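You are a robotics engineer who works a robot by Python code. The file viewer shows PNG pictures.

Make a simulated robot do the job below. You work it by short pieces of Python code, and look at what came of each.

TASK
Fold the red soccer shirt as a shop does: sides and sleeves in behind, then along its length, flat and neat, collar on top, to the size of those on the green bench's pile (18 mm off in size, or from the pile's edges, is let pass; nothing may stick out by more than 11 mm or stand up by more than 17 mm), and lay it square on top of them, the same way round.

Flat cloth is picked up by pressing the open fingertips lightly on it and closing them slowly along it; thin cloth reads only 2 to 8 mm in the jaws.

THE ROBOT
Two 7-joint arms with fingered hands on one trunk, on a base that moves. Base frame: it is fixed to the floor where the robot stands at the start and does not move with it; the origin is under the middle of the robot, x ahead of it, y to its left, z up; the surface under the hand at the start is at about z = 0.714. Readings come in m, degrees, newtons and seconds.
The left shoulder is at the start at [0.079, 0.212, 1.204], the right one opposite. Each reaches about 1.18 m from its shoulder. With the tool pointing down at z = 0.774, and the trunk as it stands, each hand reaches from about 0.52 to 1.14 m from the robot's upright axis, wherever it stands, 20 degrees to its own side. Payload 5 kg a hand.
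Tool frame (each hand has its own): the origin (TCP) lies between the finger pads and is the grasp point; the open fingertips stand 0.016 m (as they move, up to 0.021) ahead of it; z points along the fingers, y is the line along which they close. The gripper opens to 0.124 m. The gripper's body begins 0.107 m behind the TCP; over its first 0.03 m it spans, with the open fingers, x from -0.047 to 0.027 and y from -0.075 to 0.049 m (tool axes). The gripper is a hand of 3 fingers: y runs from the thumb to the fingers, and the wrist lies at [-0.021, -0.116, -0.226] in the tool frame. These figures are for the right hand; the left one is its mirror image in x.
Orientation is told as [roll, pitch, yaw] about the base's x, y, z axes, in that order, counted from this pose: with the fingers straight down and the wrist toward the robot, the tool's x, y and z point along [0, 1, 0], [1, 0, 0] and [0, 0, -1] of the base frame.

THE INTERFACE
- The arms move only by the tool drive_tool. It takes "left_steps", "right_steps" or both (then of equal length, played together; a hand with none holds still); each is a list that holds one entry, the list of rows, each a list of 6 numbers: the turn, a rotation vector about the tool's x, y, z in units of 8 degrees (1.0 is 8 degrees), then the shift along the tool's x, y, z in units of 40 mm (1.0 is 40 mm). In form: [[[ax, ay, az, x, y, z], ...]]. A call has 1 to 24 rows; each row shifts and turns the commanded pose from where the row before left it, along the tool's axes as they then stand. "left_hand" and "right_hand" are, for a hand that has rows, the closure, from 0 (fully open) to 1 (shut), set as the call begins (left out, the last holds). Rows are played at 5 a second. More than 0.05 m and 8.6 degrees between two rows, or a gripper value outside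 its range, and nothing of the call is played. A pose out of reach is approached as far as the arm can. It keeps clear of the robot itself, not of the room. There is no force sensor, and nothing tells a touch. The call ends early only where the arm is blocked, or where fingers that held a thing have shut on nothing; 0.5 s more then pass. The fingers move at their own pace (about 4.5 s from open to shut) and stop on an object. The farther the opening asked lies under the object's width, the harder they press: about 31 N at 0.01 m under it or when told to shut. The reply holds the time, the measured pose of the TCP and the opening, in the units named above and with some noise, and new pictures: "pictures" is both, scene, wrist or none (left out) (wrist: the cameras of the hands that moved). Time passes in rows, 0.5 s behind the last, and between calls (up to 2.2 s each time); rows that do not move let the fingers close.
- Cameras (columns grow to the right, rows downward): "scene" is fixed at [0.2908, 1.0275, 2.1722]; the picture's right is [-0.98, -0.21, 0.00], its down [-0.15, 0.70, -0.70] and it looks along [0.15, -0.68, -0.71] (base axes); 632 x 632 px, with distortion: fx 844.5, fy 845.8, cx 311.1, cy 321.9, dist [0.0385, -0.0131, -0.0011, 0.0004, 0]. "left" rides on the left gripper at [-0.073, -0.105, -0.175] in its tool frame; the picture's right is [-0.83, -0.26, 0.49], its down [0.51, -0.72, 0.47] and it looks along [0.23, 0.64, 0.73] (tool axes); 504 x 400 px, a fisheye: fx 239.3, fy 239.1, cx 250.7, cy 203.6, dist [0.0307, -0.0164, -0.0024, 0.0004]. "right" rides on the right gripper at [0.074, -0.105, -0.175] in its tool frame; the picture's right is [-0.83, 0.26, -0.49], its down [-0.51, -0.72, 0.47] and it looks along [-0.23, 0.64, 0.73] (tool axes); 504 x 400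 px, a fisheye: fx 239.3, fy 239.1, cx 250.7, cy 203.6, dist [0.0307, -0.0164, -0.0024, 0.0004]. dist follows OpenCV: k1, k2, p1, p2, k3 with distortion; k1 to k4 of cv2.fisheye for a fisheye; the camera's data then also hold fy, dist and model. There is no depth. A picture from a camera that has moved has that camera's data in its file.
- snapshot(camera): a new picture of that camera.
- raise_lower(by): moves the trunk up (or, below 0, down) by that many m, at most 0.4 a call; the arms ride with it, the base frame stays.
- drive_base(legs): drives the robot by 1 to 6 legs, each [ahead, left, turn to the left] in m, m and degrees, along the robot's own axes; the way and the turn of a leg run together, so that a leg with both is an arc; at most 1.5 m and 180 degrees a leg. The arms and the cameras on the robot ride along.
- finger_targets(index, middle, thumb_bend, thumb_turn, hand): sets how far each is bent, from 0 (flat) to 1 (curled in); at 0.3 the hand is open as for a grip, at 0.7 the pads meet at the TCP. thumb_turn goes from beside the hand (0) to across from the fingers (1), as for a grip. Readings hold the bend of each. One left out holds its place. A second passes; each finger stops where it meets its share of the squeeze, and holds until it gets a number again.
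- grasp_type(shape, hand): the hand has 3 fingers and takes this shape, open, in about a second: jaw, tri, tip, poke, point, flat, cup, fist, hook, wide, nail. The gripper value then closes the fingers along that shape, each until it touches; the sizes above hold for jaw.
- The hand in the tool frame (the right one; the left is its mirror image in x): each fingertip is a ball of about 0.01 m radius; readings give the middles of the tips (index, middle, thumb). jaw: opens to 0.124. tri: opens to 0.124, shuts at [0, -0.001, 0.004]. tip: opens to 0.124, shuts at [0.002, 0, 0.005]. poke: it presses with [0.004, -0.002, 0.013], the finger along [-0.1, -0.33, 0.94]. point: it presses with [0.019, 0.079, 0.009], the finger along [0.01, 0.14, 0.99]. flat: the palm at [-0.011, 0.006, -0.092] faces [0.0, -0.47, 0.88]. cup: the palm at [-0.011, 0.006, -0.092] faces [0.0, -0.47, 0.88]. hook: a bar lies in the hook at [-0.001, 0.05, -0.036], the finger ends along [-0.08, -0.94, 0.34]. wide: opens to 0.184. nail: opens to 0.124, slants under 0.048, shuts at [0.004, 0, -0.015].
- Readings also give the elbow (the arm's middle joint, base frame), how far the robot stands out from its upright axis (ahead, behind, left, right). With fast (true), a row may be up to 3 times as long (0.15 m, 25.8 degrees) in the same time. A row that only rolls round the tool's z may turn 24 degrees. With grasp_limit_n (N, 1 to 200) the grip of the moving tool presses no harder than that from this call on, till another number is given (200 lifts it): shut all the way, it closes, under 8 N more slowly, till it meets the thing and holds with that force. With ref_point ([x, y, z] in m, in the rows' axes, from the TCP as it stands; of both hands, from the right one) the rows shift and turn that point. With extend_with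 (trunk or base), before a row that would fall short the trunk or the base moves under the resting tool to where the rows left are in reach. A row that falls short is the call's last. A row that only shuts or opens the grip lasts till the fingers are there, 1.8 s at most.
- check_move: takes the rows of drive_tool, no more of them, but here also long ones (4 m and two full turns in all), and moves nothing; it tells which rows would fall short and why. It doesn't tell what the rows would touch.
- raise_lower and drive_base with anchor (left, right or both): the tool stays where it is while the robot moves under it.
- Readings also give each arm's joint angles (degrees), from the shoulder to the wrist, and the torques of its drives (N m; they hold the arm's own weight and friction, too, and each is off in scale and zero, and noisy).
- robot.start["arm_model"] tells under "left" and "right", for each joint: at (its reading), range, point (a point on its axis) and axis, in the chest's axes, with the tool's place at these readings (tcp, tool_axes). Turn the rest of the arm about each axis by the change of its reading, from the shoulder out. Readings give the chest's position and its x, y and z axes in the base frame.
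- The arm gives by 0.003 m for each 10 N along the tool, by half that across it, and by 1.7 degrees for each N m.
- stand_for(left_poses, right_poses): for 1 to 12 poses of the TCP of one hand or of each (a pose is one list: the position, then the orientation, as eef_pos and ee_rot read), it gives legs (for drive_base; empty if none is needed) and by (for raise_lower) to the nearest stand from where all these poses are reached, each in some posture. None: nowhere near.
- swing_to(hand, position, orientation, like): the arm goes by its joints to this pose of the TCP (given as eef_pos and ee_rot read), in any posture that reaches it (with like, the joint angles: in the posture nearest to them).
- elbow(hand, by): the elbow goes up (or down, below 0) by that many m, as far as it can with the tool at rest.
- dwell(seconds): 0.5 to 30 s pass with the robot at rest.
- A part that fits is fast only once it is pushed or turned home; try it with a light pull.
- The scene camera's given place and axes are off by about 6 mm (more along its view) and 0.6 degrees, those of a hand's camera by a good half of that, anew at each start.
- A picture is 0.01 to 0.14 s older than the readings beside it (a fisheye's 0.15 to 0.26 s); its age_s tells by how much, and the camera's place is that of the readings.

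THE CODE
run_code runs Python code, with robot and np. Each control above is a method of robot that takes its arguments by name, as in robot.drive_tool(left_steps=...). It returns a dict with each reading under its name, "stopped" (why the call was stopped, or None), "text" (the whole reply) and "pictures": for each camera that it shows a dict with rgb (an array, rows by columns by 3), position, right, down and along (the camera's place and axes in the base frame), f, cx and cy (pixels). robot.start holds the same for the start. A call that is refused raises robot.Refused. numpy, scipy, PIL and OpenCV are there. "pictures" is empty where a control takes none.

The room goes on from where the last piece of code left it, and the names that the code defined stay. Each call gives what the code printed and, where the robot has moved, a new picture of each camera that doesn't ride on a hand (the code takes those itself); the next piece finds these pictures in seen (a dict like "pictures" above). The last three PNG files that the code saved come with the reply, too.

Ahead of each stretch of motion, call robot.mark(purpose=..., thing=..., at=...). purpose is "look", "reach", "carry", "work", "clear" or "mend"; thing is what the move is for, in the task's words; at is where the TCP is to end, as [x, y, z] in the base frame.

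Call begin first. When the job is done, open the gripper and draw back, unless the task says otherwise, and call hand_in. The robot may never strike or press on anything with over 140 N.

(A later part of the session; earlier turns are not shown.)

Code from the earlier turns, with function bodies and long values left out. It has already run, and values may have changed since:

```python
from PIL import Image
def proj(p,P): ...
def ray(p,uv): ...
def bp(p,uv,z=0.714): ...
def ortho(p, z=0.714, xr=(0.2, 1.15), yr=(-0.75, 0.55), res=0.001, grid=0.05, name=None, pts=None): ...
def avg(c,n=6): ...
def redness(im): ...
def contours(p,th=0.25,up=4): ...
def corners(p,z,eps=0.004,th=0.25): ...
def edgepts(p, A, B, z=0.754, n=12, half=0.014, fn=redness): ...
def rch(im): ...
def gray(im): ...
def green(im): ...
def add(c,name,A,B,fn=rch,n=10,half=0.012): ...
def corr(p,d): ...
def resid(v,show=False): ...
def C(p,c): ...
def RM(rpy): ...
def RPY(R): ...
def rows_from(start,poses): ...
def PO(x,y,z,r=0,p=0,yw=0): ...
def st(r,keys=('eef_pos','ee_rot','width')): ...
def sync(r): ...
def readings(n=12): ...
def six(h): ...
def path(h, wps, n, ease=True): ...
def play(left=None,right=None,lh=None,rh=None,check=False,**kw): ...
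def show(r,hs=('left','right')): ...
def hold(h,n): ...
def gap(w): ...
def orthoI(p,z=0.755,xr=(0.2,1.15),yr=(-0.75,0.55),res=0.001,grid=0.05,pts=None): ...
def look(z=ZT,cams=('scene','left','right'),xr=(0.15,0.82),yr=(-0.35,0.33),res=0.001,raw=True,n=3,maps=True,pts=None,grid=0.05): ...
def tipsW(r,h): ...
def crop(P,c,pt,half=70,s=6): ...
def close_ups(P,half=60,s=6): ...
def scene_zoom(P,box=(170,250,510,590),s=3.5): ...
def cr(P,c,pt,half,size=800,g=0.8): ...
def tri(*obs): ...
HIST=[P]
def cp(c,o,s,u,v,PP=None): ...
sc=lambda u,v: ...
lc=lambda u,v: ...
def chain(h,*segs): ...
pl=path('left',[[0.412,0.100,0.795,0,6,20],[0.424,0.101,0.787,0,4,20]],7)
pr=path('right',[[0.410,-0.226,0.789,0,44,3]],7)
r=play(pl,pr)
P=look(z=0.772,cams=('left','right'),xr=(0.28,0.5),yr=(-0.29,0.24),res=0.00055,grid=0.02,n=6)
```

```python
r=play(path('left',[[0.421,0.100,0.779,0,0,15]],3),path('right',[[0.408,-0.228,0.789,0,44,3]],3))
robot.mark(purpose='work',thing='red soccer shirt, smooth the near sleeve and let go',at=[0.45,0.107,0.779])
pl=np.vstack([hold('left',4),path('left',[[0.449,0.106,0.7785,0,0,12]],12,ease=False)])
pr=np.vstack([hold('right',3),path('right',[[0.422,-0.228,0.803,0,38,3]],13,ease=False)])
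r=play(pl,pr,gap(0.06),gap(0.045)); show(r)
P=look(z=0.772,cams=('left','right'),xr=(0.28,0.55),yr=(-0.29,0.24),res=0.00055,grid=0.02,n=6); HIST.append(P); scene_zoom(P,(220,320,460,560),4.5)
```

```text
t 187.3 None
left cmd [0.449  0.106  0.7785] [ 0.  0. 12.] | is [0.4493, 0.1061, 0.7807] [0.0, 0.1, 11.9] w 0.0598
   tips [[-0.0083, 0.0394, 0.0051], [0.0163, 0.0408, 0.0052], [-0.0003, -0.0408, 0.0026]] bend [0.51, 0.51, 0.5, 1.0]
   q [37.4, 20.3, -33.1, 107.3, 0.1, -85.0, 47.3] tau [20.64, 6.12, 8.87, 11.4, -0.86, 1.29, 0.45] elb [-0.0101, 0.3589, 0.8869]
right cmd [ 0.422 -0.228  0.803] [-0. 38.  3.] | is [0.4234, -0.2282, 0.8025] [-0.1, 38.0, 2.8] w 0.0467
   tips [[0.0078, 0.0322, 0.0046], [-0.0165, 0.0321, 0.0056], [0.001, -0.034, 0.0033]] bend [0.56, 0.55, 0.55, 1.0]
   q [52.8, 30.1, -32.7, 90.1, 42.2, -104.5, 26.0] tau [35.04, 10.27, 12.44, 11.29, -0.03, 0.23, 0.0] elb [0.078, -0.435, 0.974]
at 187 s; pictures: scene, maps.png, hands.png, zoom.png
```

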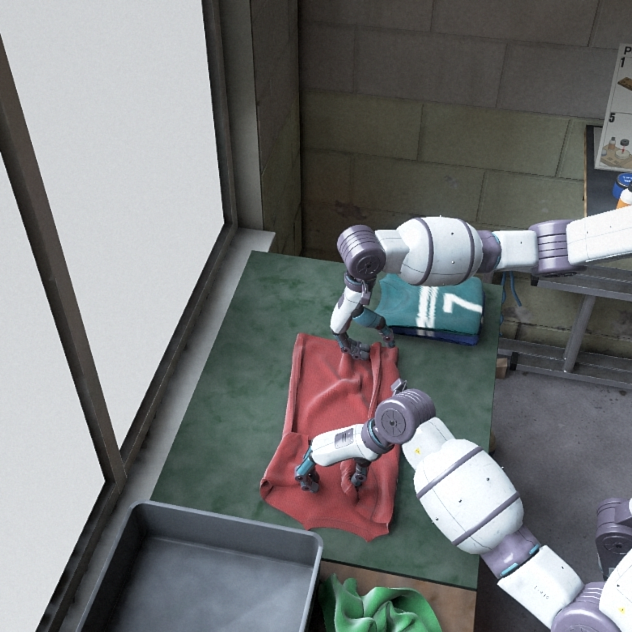

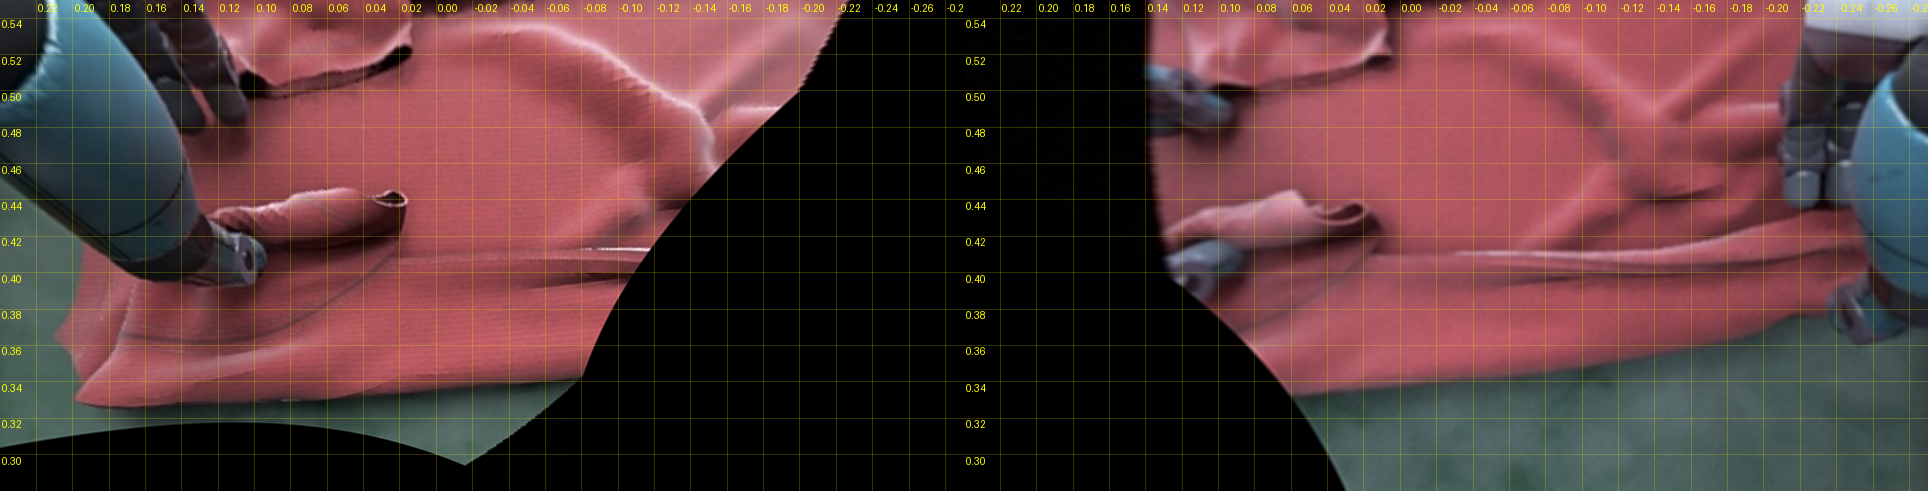

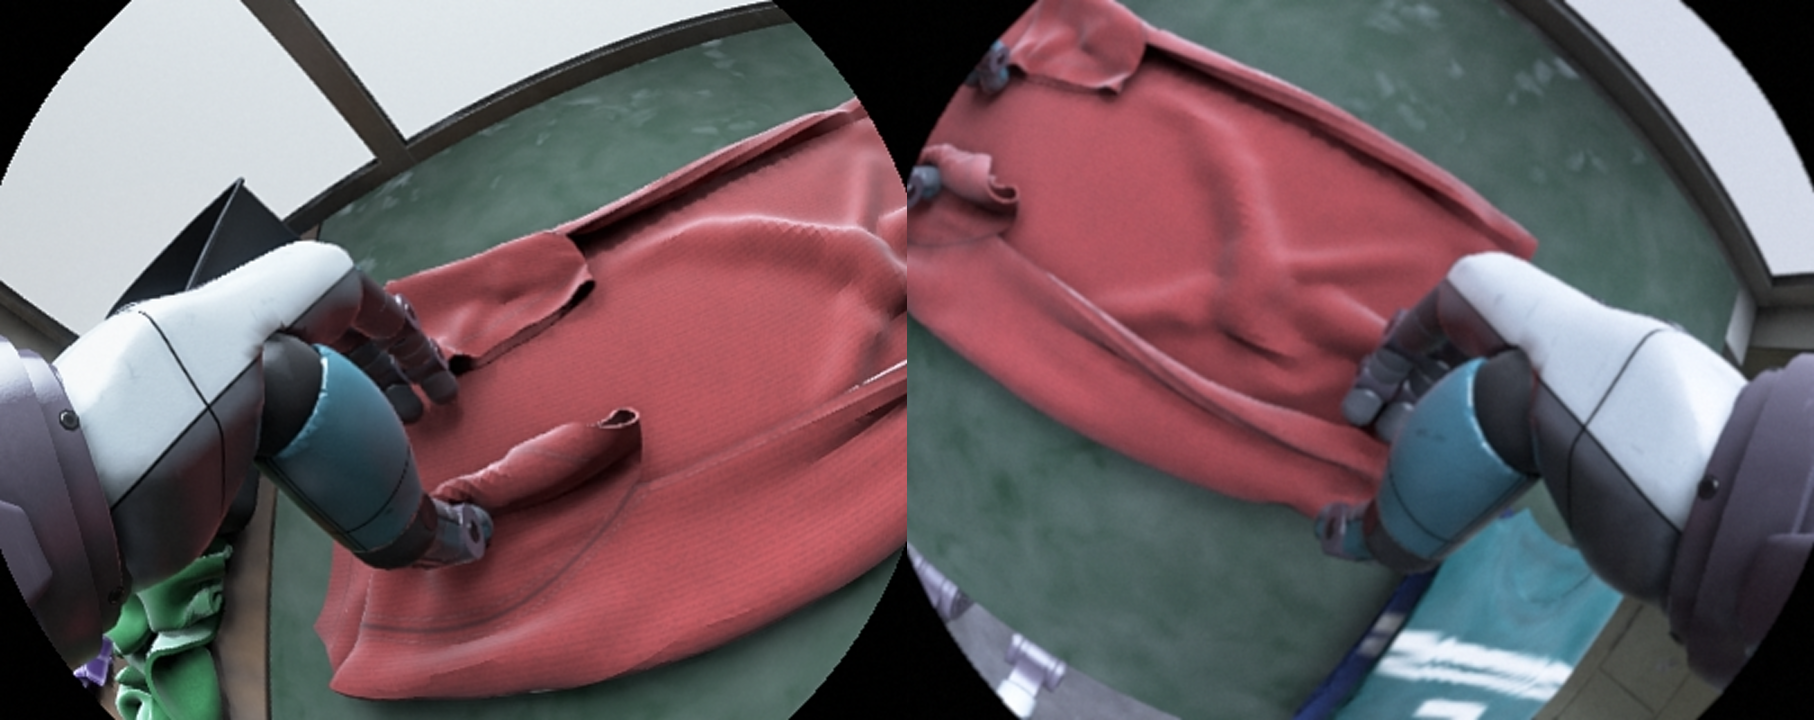

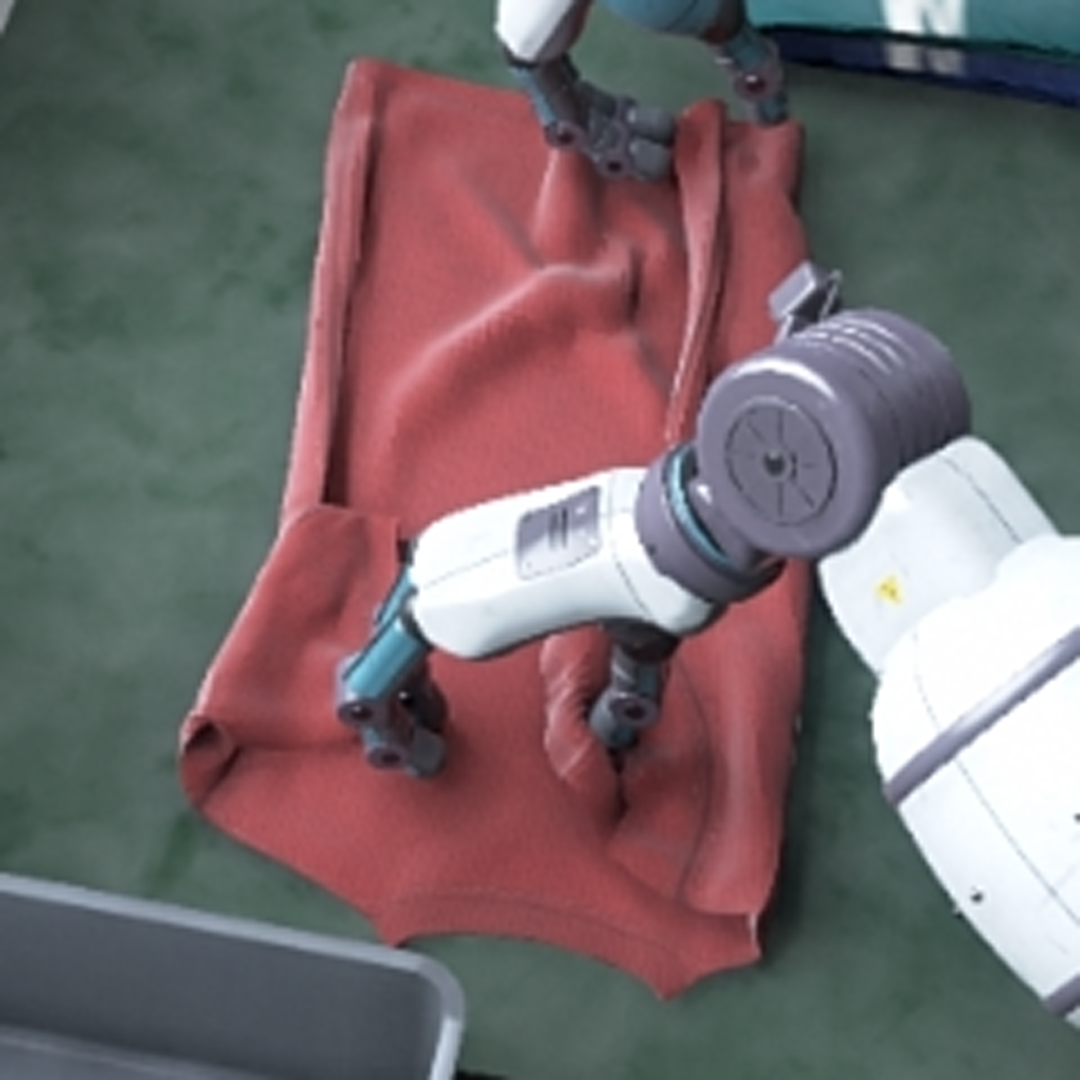

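```python
P=look(maps=False,raw=False,n=10)
Image.fromarray(np.hstack([cr(P,'left',[0.43,0.075,0.778],60,720,1.0),cr(P,'right',[0.43,0.07,0.778],40,720,1.0),cr(P,'scene',[0.43,0.11,0.778],25,500,1.0)[np.minimum(np.arange(720),499)]])).save('close.png')
```

```text
left origin 228 200 scale 6.0
right origin -9 53 scale 9.0
scene origin 319 455 scale 10.0
at 187 s; pictures: close.png
```

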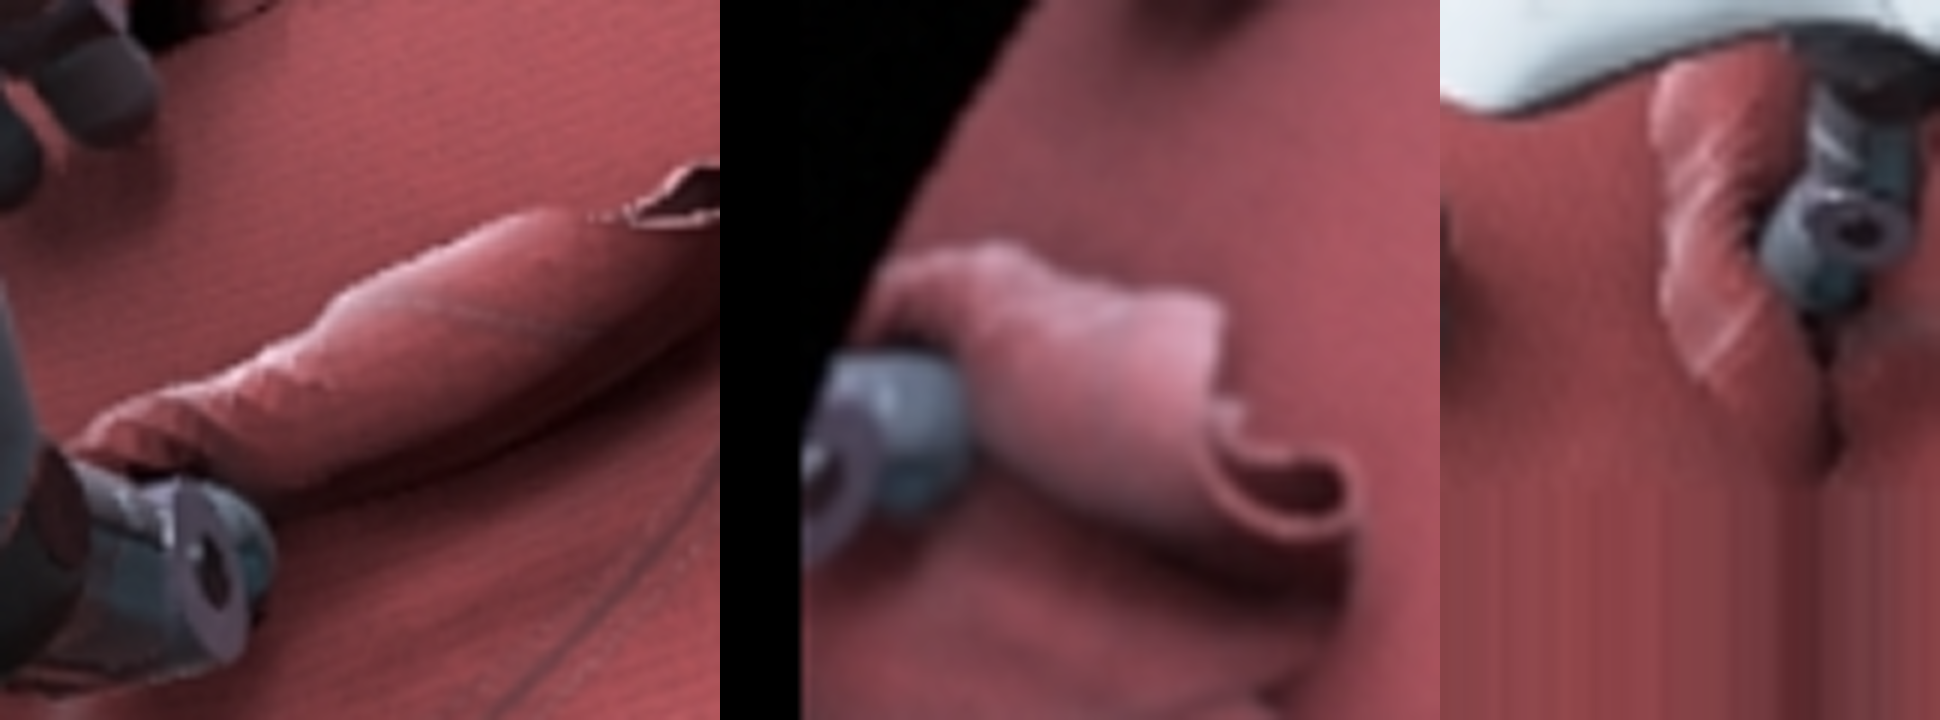

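```python
robot.mark(purpose='work',thing='red soccer shirt, lay the near cuff down',at=[0.488,0.085,0.797])
pl=chain('left',([[0.443,0.095,0.797,0,-12,8],[0.441,0.086,0.802,0,-20,5]],6),([[0.465,0.086,0.800,0,-20,5],[0.487,0.087,0.795,0,-20,5]],8),([[0.489,0.09,0.825,0,-12,0]],5))
pr=chain('right',([[0.425,-0.228,0.83,0,32,3],[0.52,-0.228,0.845,0,15,2],[0.598,-0.228,0.822,0,2,2]],19))
play(pl,pr,check=True)
r=play(pl,pr,None,gap(0.036)); show(r)
P=look(z=0.772,cams=('scene','left','right'),xr=(0.28,0.66),yr=(-0.29,0.24),res=0.00085,grid=0.02,n=6,pts=tipsW(r,'right')); HIST.append(P); scene_zoom(P,(220,320,460,560),4.5)
```

```text
left_steps max step 0.008 4.4
right_steps max step 0.018 2.4
['every row is in reach']
t 191.6 None
left cmd [0.489 0.09  0.825] [  0. -12.   0.] | is [0.4888, 0.09, 0.8266] [-0.1, -12.0, -0.1] w 0.0598
   tips [[-0.0083, 0.0394, 0.0051], [0.0163, 0.0408, 0.0052], [-0.0003, -0.0408, 0.0026]] bend [0.51, 0.51, 0.5, 1.0]
   q [40.5, 25.1, -37.1, 109.4, 0.8, -72.3, 43.6] tau [21.47, 7.09, 11.51, 10.8, -0.82, 1.44, 0.48] elb [0.0071, 0.3948, 0.9091]
right cmd [ 0.598 -0.228  0.822] [0. 2. 2.] | is [0.5998, -0.2285, 0.8221] [0.0, 1.8, 2.2] w 0.0352
   tips [[0.0082, 0.0286, 0.0048], [-0.0151, 0.0278, 0.0054], [0.0, -0.0293, 0.0039]] bend [0.58, 0.58, 0.59, 1.0]
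   q [54.2, 28.4, -31.3, 86.3, 26.2, -71.1, 24.4] tau [36.49, 10.25, 12.18, 12.6, -0.47, 1.33, 0.17] elb [0.0901, -0.423, 0.9751]
at 192 s; pictures: scene, maps.png, hands.png, zoom.png
```

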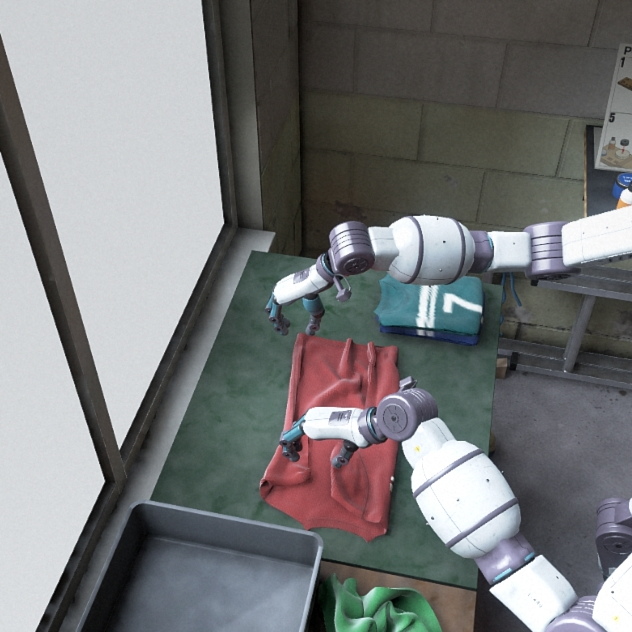

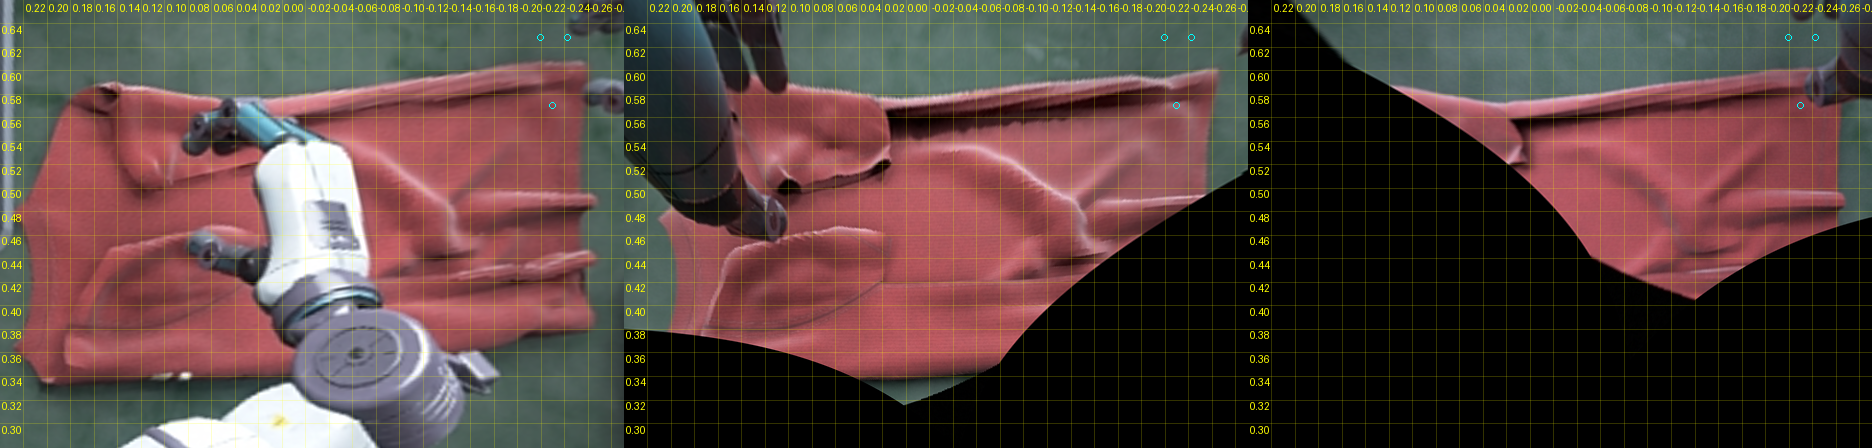

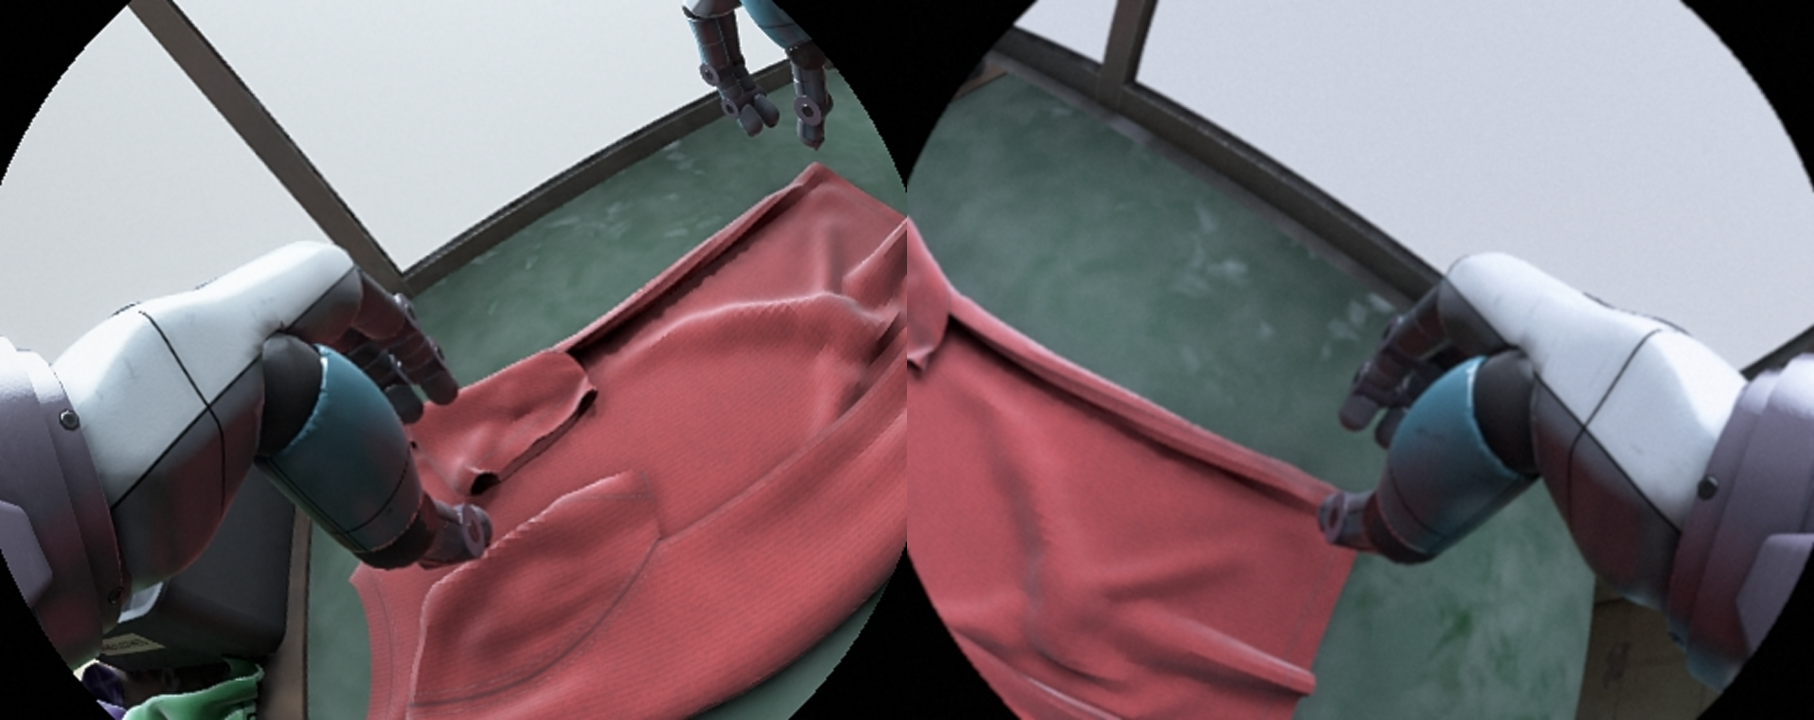

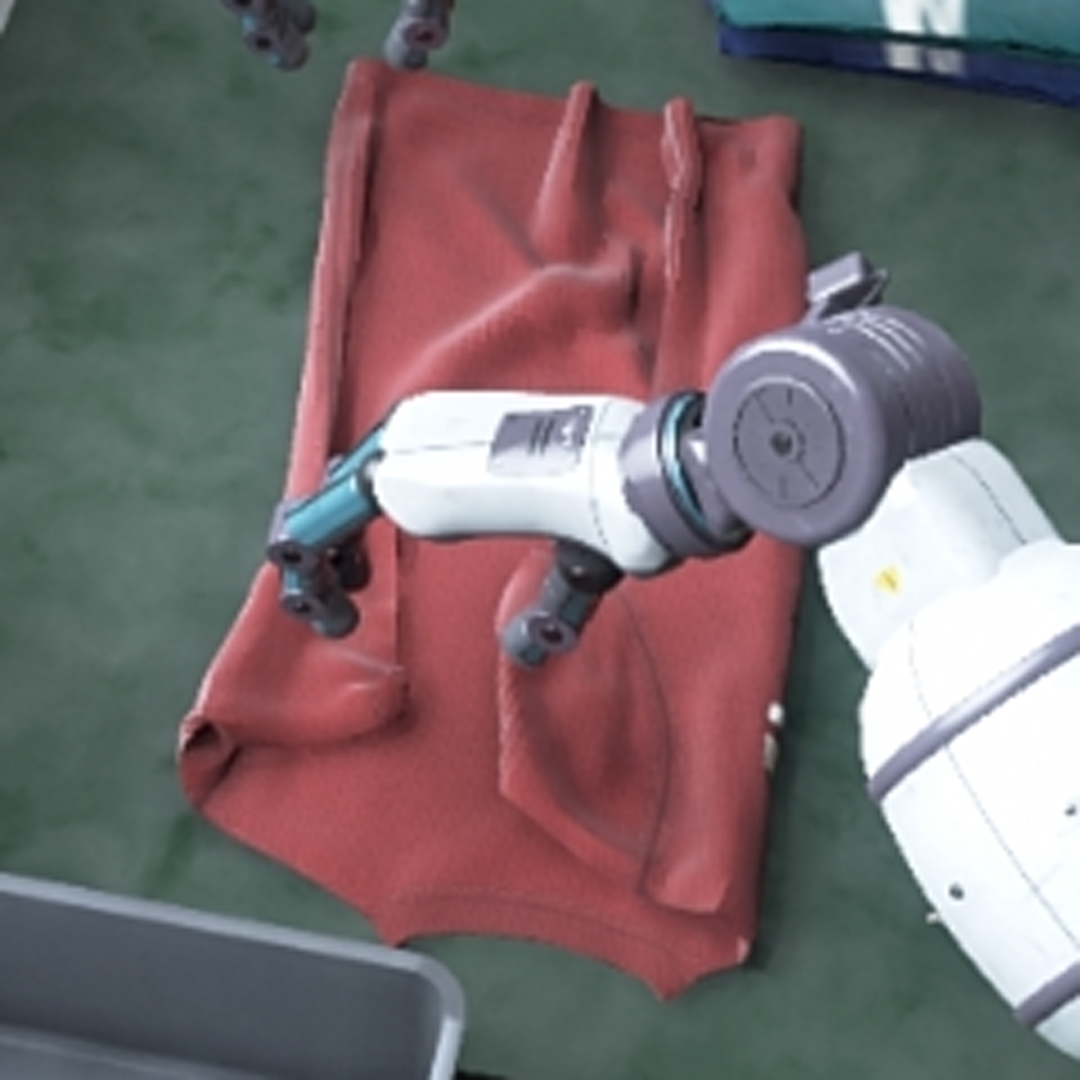

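```python
P=look(z=0.762); scene_zoom(P); print(six('left'),six('right'))
```

```text
[  0.489   0.09    0.825   0.    -12.      0.   ] [ 0.598 -0.228  0.822  0.     2.     2.   ]
at 192 s; pictures: hands.png, zoom.png
```

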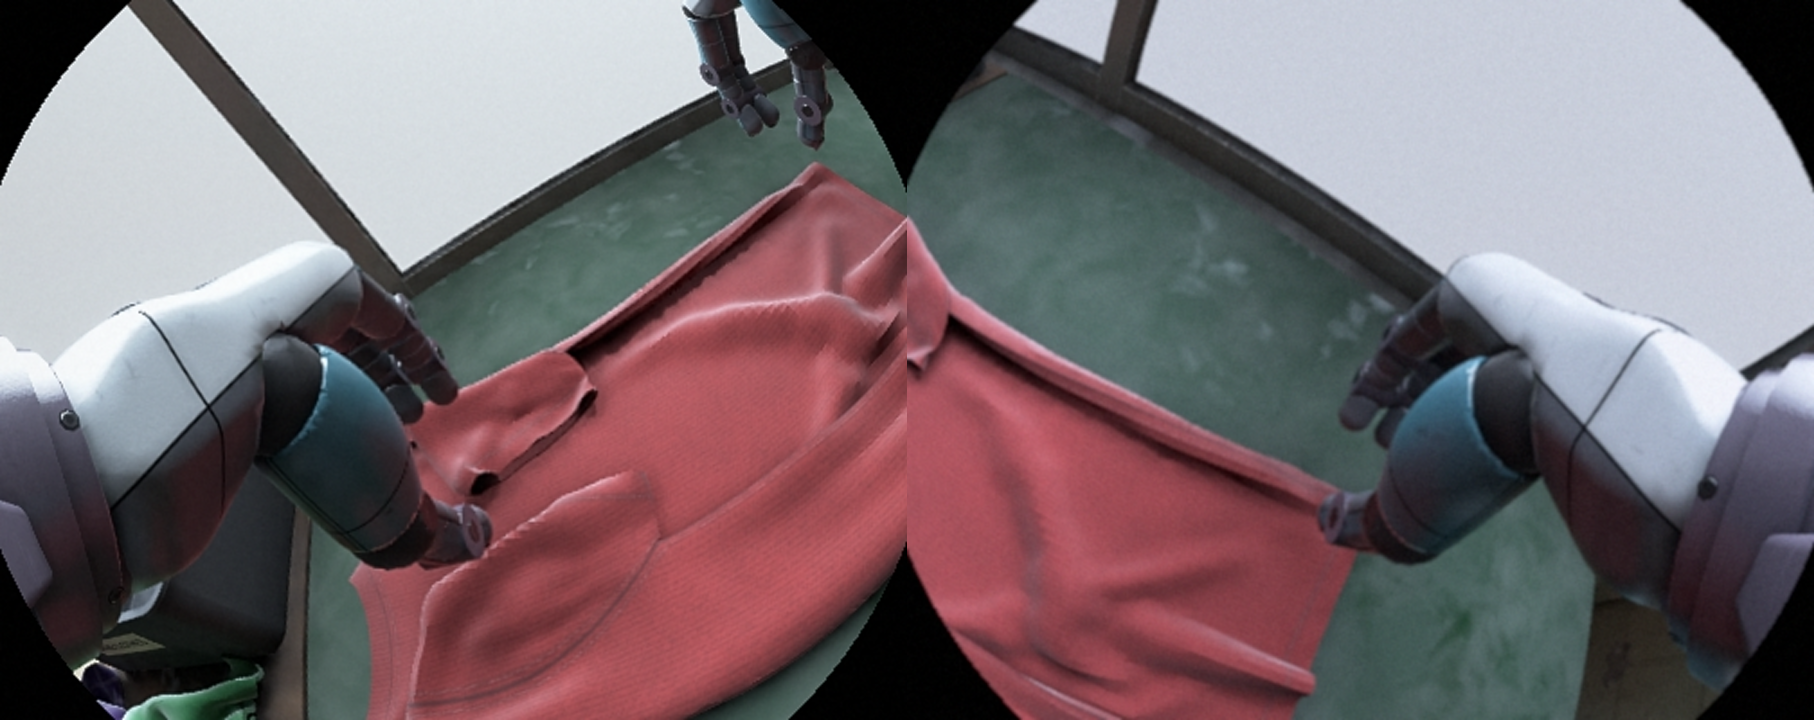

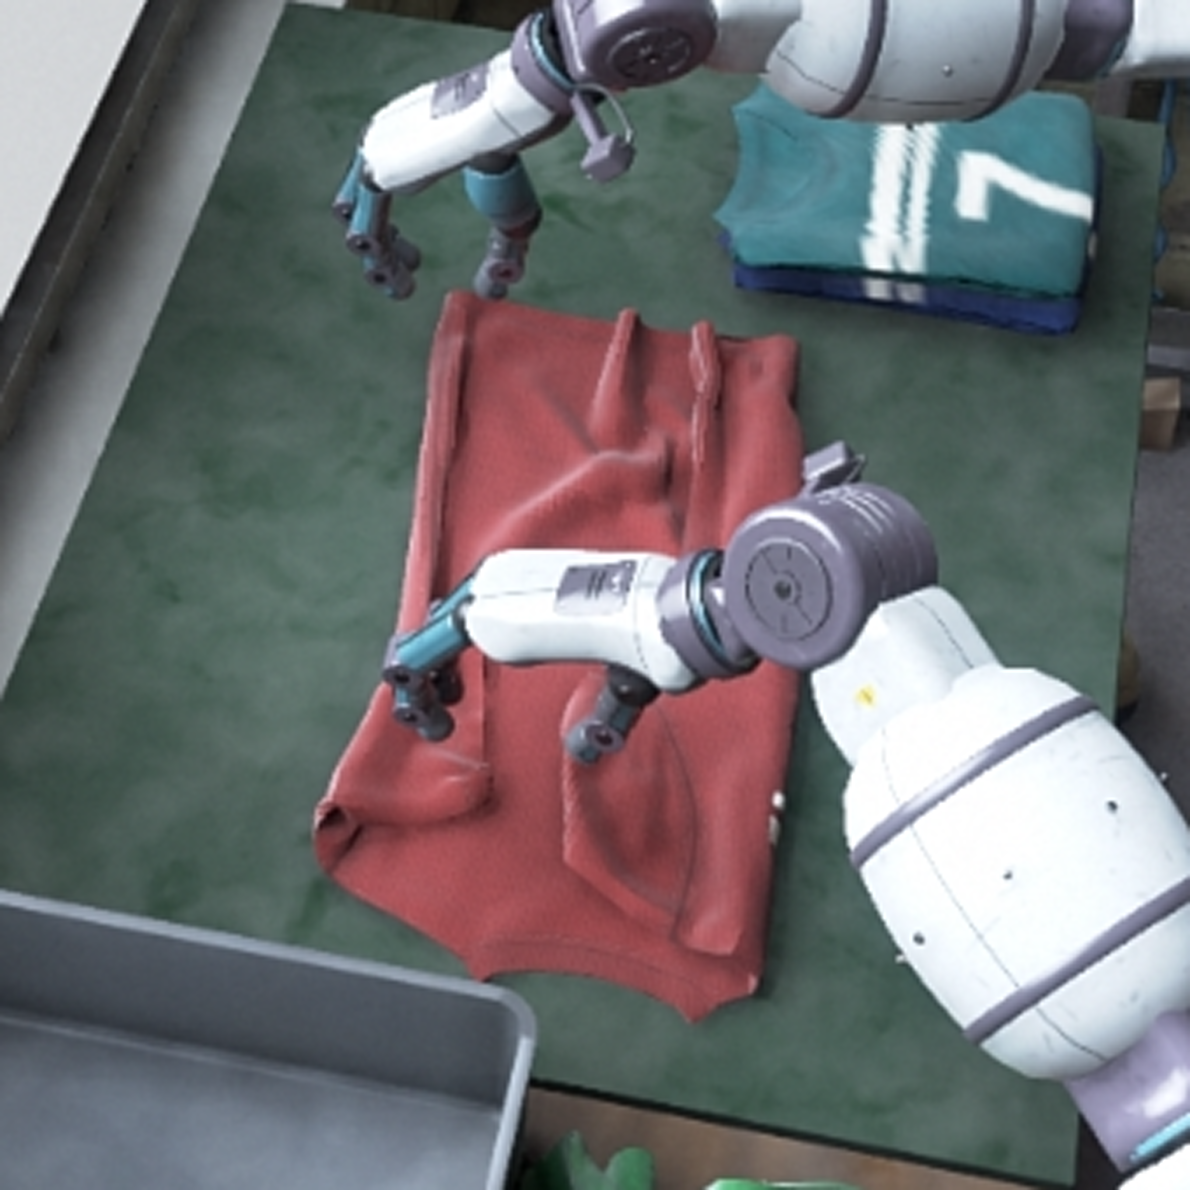

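View /maps.png

```text
The path /maps.png does not exist. Please provide a valid path.
```

```python
import os; print(os.getcwd())
Image.fromarray(np.hstack([orthoI(P[c],0.762,(0.28,0.68),(-0.32,0.28),0.0007) for c in ('scene','left')])).save('m2.png')
```

```text
/workdir/runs/start0
at 192 s; pictures: m2.png
```

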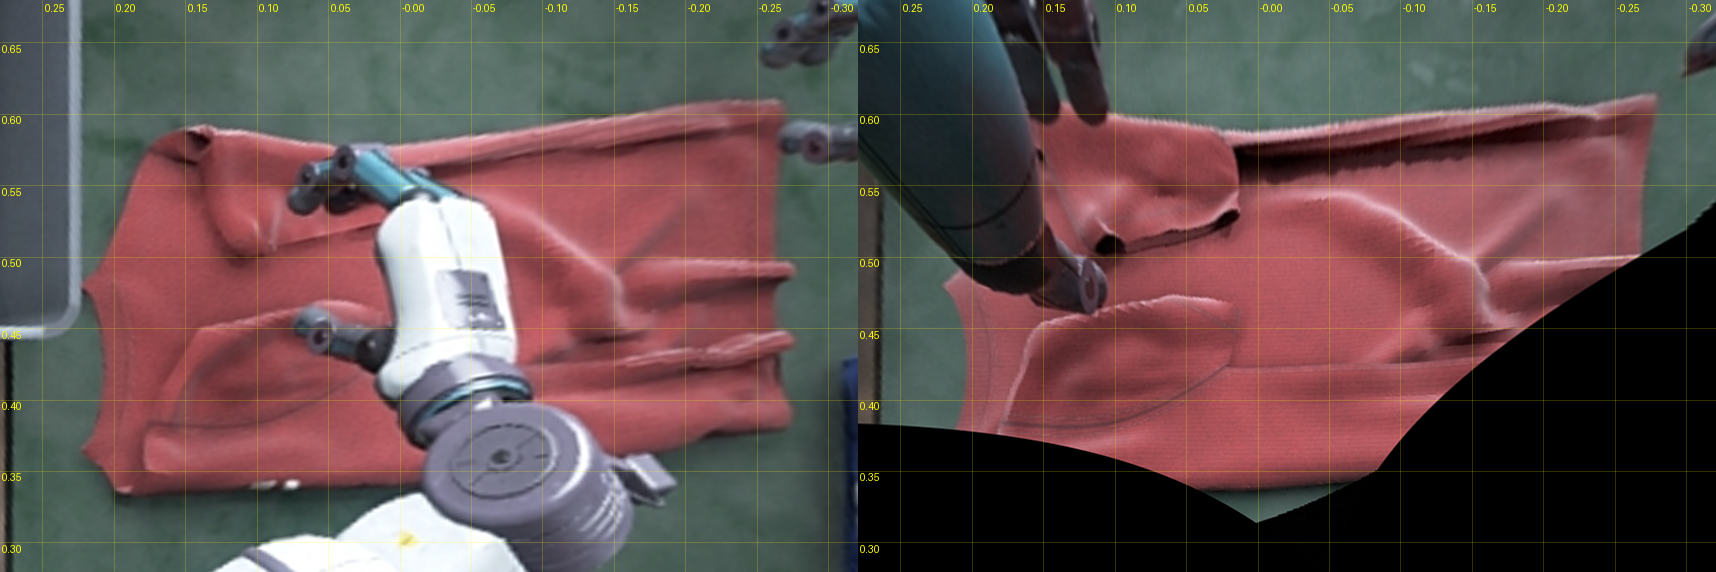

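```python
a=cr(P,'left',[0.53,0.08,0.77],60,840); b=cr(P,'scene',[0.53,0.08,0.77],60,840)
Image.fromarray(np.hstack([a,b])).save('c1.png')
a=cr(P,'right',[0.57,-0.21,0.77],84,840); b=cr(P,'scene',[0.55,-0.21,0.77],42,840)
Image.fromarray(np.hstack([a,b])).save('c2.png')
```

```text
left origin 219 181 scale 7.0
scene origin 238 400 scale 7.0
right origin 119 202 scale 5.0
scene origin 276 310 scale 10.0
at 192 s; pictures: c1.png, c2.png
```

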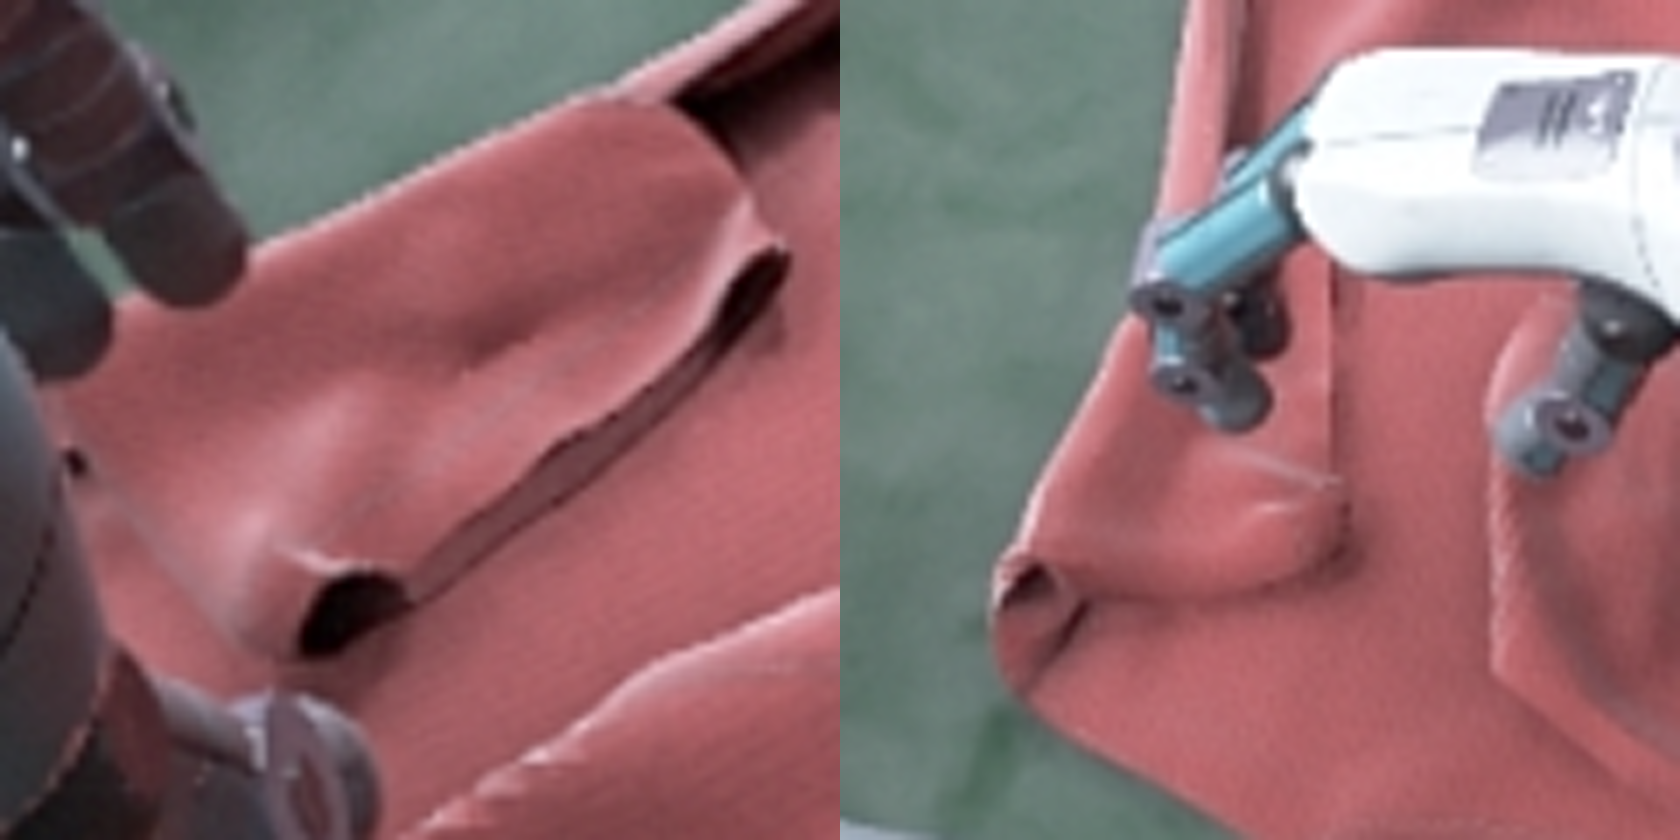

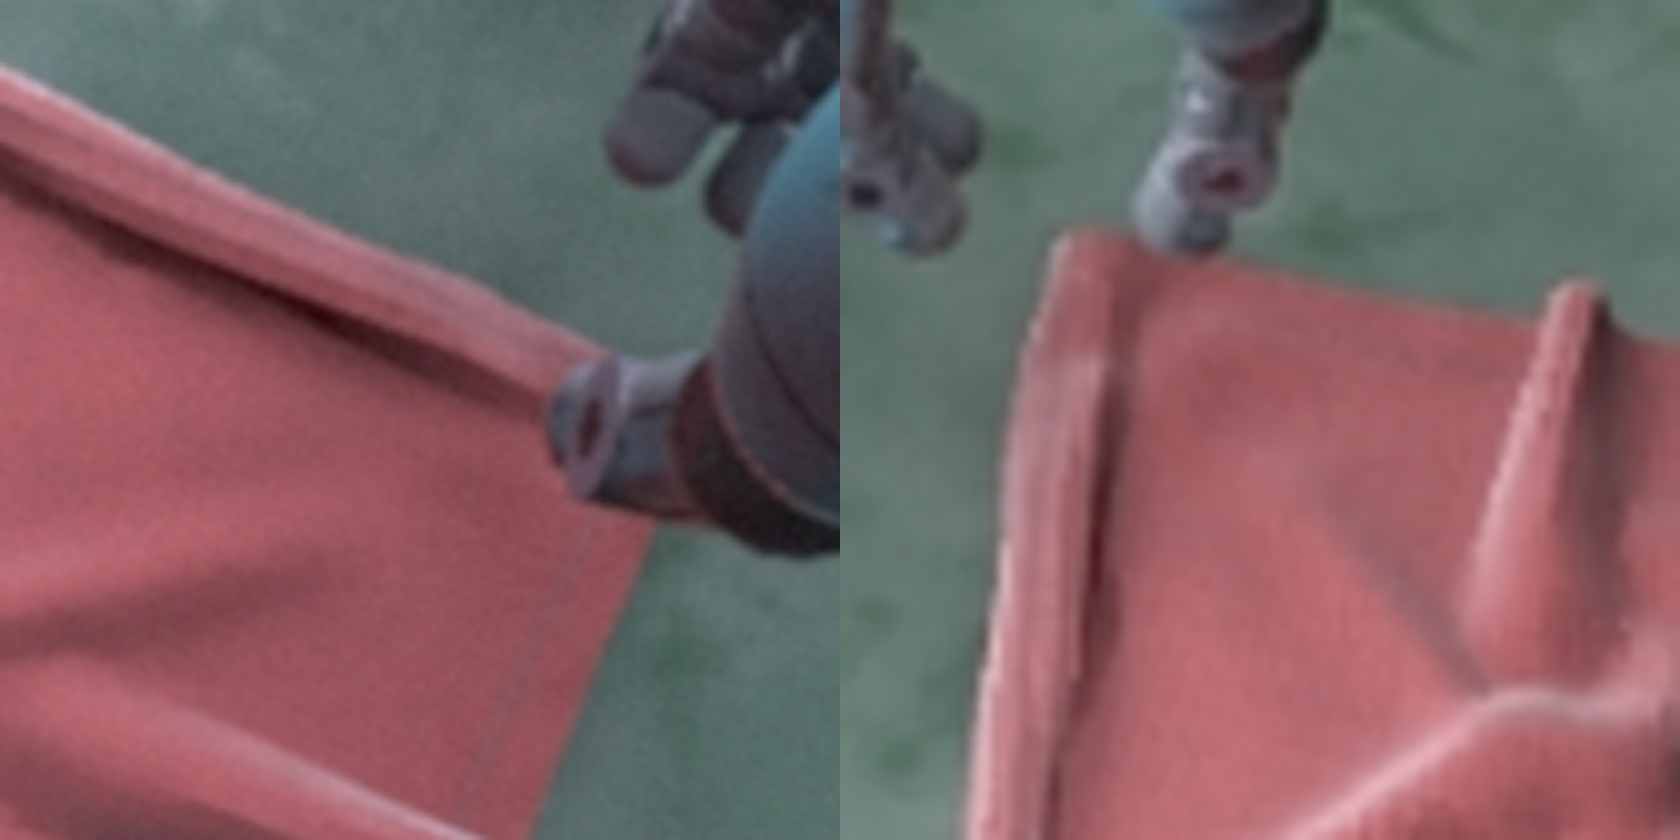

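```python
L=lambda u,v: cp('left',(219,181),7,u,v); S=lambda u,v: cp('scene',(238,400),7,u-840,v)
print('tube top',tri(L(350,572),S(1338,515)))
print('tube bump',tri(L(285,552),S(1272,510)))
print('cuff notch',tri(L(405,595),S(1335,480)))
print('shoulder hole',tri(L(72,462),S(1075,615)))
for z in (0.76,0.765,0.77,0.775,0.78):
    print(z,[bp(*L(*uv),z)[0,:2].round(3) for uv in [(300,655),(350,572),(250,560),(550,450),(785,255),(600,100),(250,250)]])
    print('   S',[bp(*S(*uv),z)[0,:2].round(3) for uv in [(1340,540),(1200,598),(1100,590),(1000,600),(1030,700),(1332,350)]])
```

```text
tube top (array([0.5057, 0.1006, 0.7685]), [3.8, 2.3])
tube bump (array([0.5195, 0.1084, 0.771 ]), [0.7, 0.4])
cuff notch (array([0.5047, 0.0918, 0.7658]), [1.2, 0.6])
shoulder hole (array([0.5665, 0.1502, 0.767 ]), [0.1, 0.1])
0.76 [array([0.506, 0.115]), array([0.517, 0.103]), array([0.53, 0.12]), array([0.52 , 0.063]), array([0.532, 0.014]), array([0.589, 0.029]), array([0.603, 0.106])]
   S [array([0.501, 0.106]), array([0.535, 0.133]), array([0.563, 0.137]), array([0.589, 0.146]), array([0.573, 0.175]), array([0.517, 0.044])]
0.765 [array([0.503, 0.113]), array([0.513, 0.101]), array([0.526, 0.118]), array([0.516, 0.062]), array([0.528, 0.014]), array([0.583, 0.029]), array([0.597, 0.104])]
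   S [array([0.5 , 0.11]), array([0.534, 0.136]), array([0.562, 0.14 ]), array([0.588, 0.149]), array([0.572, 0.178]), array([0.516, 0.047])]
0.77 [array([0.499, 0.11 ]), array([0.509, 0.099]), array([0.521, 0.116]), array([0.512, 0.061]), array([0.524, 0.014]), array([0.578, 0.028]), array([0.591, 0.102])]
   S [array([0.499, 0.113]), array([0.533, 0.14 ]), array([0.561, 0.143]), array([0.587, 0.152]), array([0.571, 0.181]), array([0.516, 0.051])]
0.775 [array([0.495, 0.108]), array([0.505, 0.097]), array([0.517, 0.113]), array([0.508, 0.06 ]), array([0.519, 0.014]), array([0.572, 0.028]), array([0.586, 0.1  ])]
   S [array([0.499, 0.116]), array([0.532, 0.143]), array([0.56 , 0.146]), array([0.586, 0.155]), array([0.57 , 0.184]), array([0.515, 0.054])]
0.78 [array([0.492, 0.106]), array([0.501, 0.095]), array([0.513, 0.111]), array([0.504, 0.059]), array([0.515, 0.014]), array([0.566, 0.028]), array([0.58 , 0.098])]
   S [array([0.498, 0.119]), array([0.532, 0.146]), array([0.559, 0.149]), array([0.585, 0.158]), array([0.569, 0.187]), array([0.514, 0.058])]
at 192 s; pictures: none, as the robot has not moved
```

```python
Lp=chain('left',([[0.524,0.113,0.812,0,-3,-66]],16))
Rp=np.vstack([path('right',[[0.599,-0.226,0.7745,0,-1,3]],7)]); Rp=np.vstack([Rp,np.tile(Rp[-1],(9,1))])
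play(Lp,Rp,check=True)
play(chain('left',([[0.524,0.113,0.79,0,-3,-66],[0.39,0.113,0.79,0,-3,-66]],20)),None,check=True)
```

```text
left_steps max step 0.004 5.3
right_steps max step 0.009 0.6
['every row is in reach']
left_steps max step 0.026 7.0
['every row is in reach']
at 192 s; pictures: scene
```

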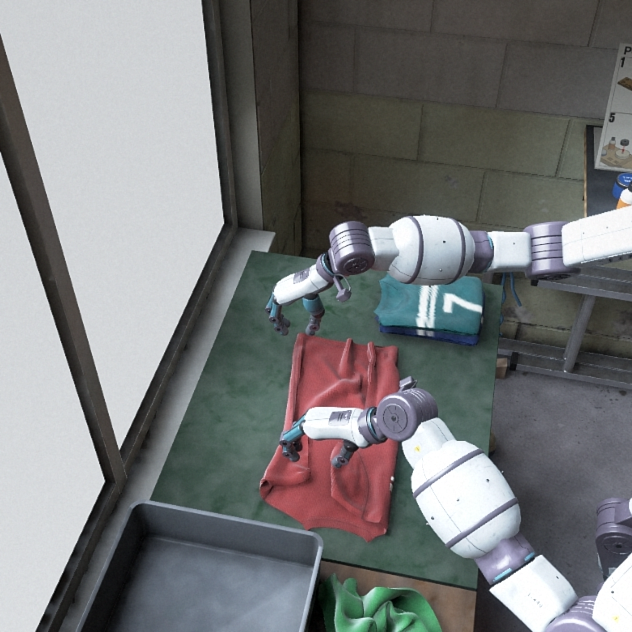

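```python
robot.mark(purpose='reach',thing='far side of the red shirt (hem corner and sleeve)',at=[0.599,-0.226,0.7745])
Lp=chain('left',([[0.524,0.113,0.812,0,-3,-66]],12))
Rp=path('right',[[0.599,-0.226,0.7745,0,-1,3]],12)
r=play(Lp,Rp,lh=gap(0.046)); show(r)
P=look(z=0.762,maps=False); scene_zoom(P); close_ups(P)
```

```text
t 194.4 None
left cmd [0.524 0.113 0.812] [  0.  -3. -66.] | is [0.5239, 0.1132, 0.8136] [-0.1, -3.0, -66.0] w 0.0448
   tips [[-0.0089, 0.0314, 0.0052], [0.0158, 0.0331, 0.004], [0.0001, -0.0335, 0.0038]] bend [0.55, 0.55, 0.56, 1.0]
   q [62.2, 35.8, -49.8, 85.4, 75.3, -59.7, -36.6] tau [29.94, 10.66, 17.01, 7.79, 0.43, 1.09, 0.45] elb [0.113, 0.469, 1.029]
right cmd [ 0.599  -0.226   0.7745] [ 0. -1.  3.] | is [0.6009, -0.226, 0.7741] [0.1, -0.7, 2.7] w 0.0352
   tips [[0.0082, 0.0286, 0.0048], [-0.0151, 0.0278, 0.0054], [0.0, -0.0293, 0.0039]] bend [0.58, 0.58, 0.59, 1.0]
   q [51.2, 27.5, -31.7, 83.9, 23.4, -63.9, 24.3] tau [36.31, 10.59, 12.09, 13.62, -0.4, 1.25, 0.05] elb [0.0729, -0.417, 0.9579]
at 194 s; pictures: scene, hands.png, zoom.png, close.png
```

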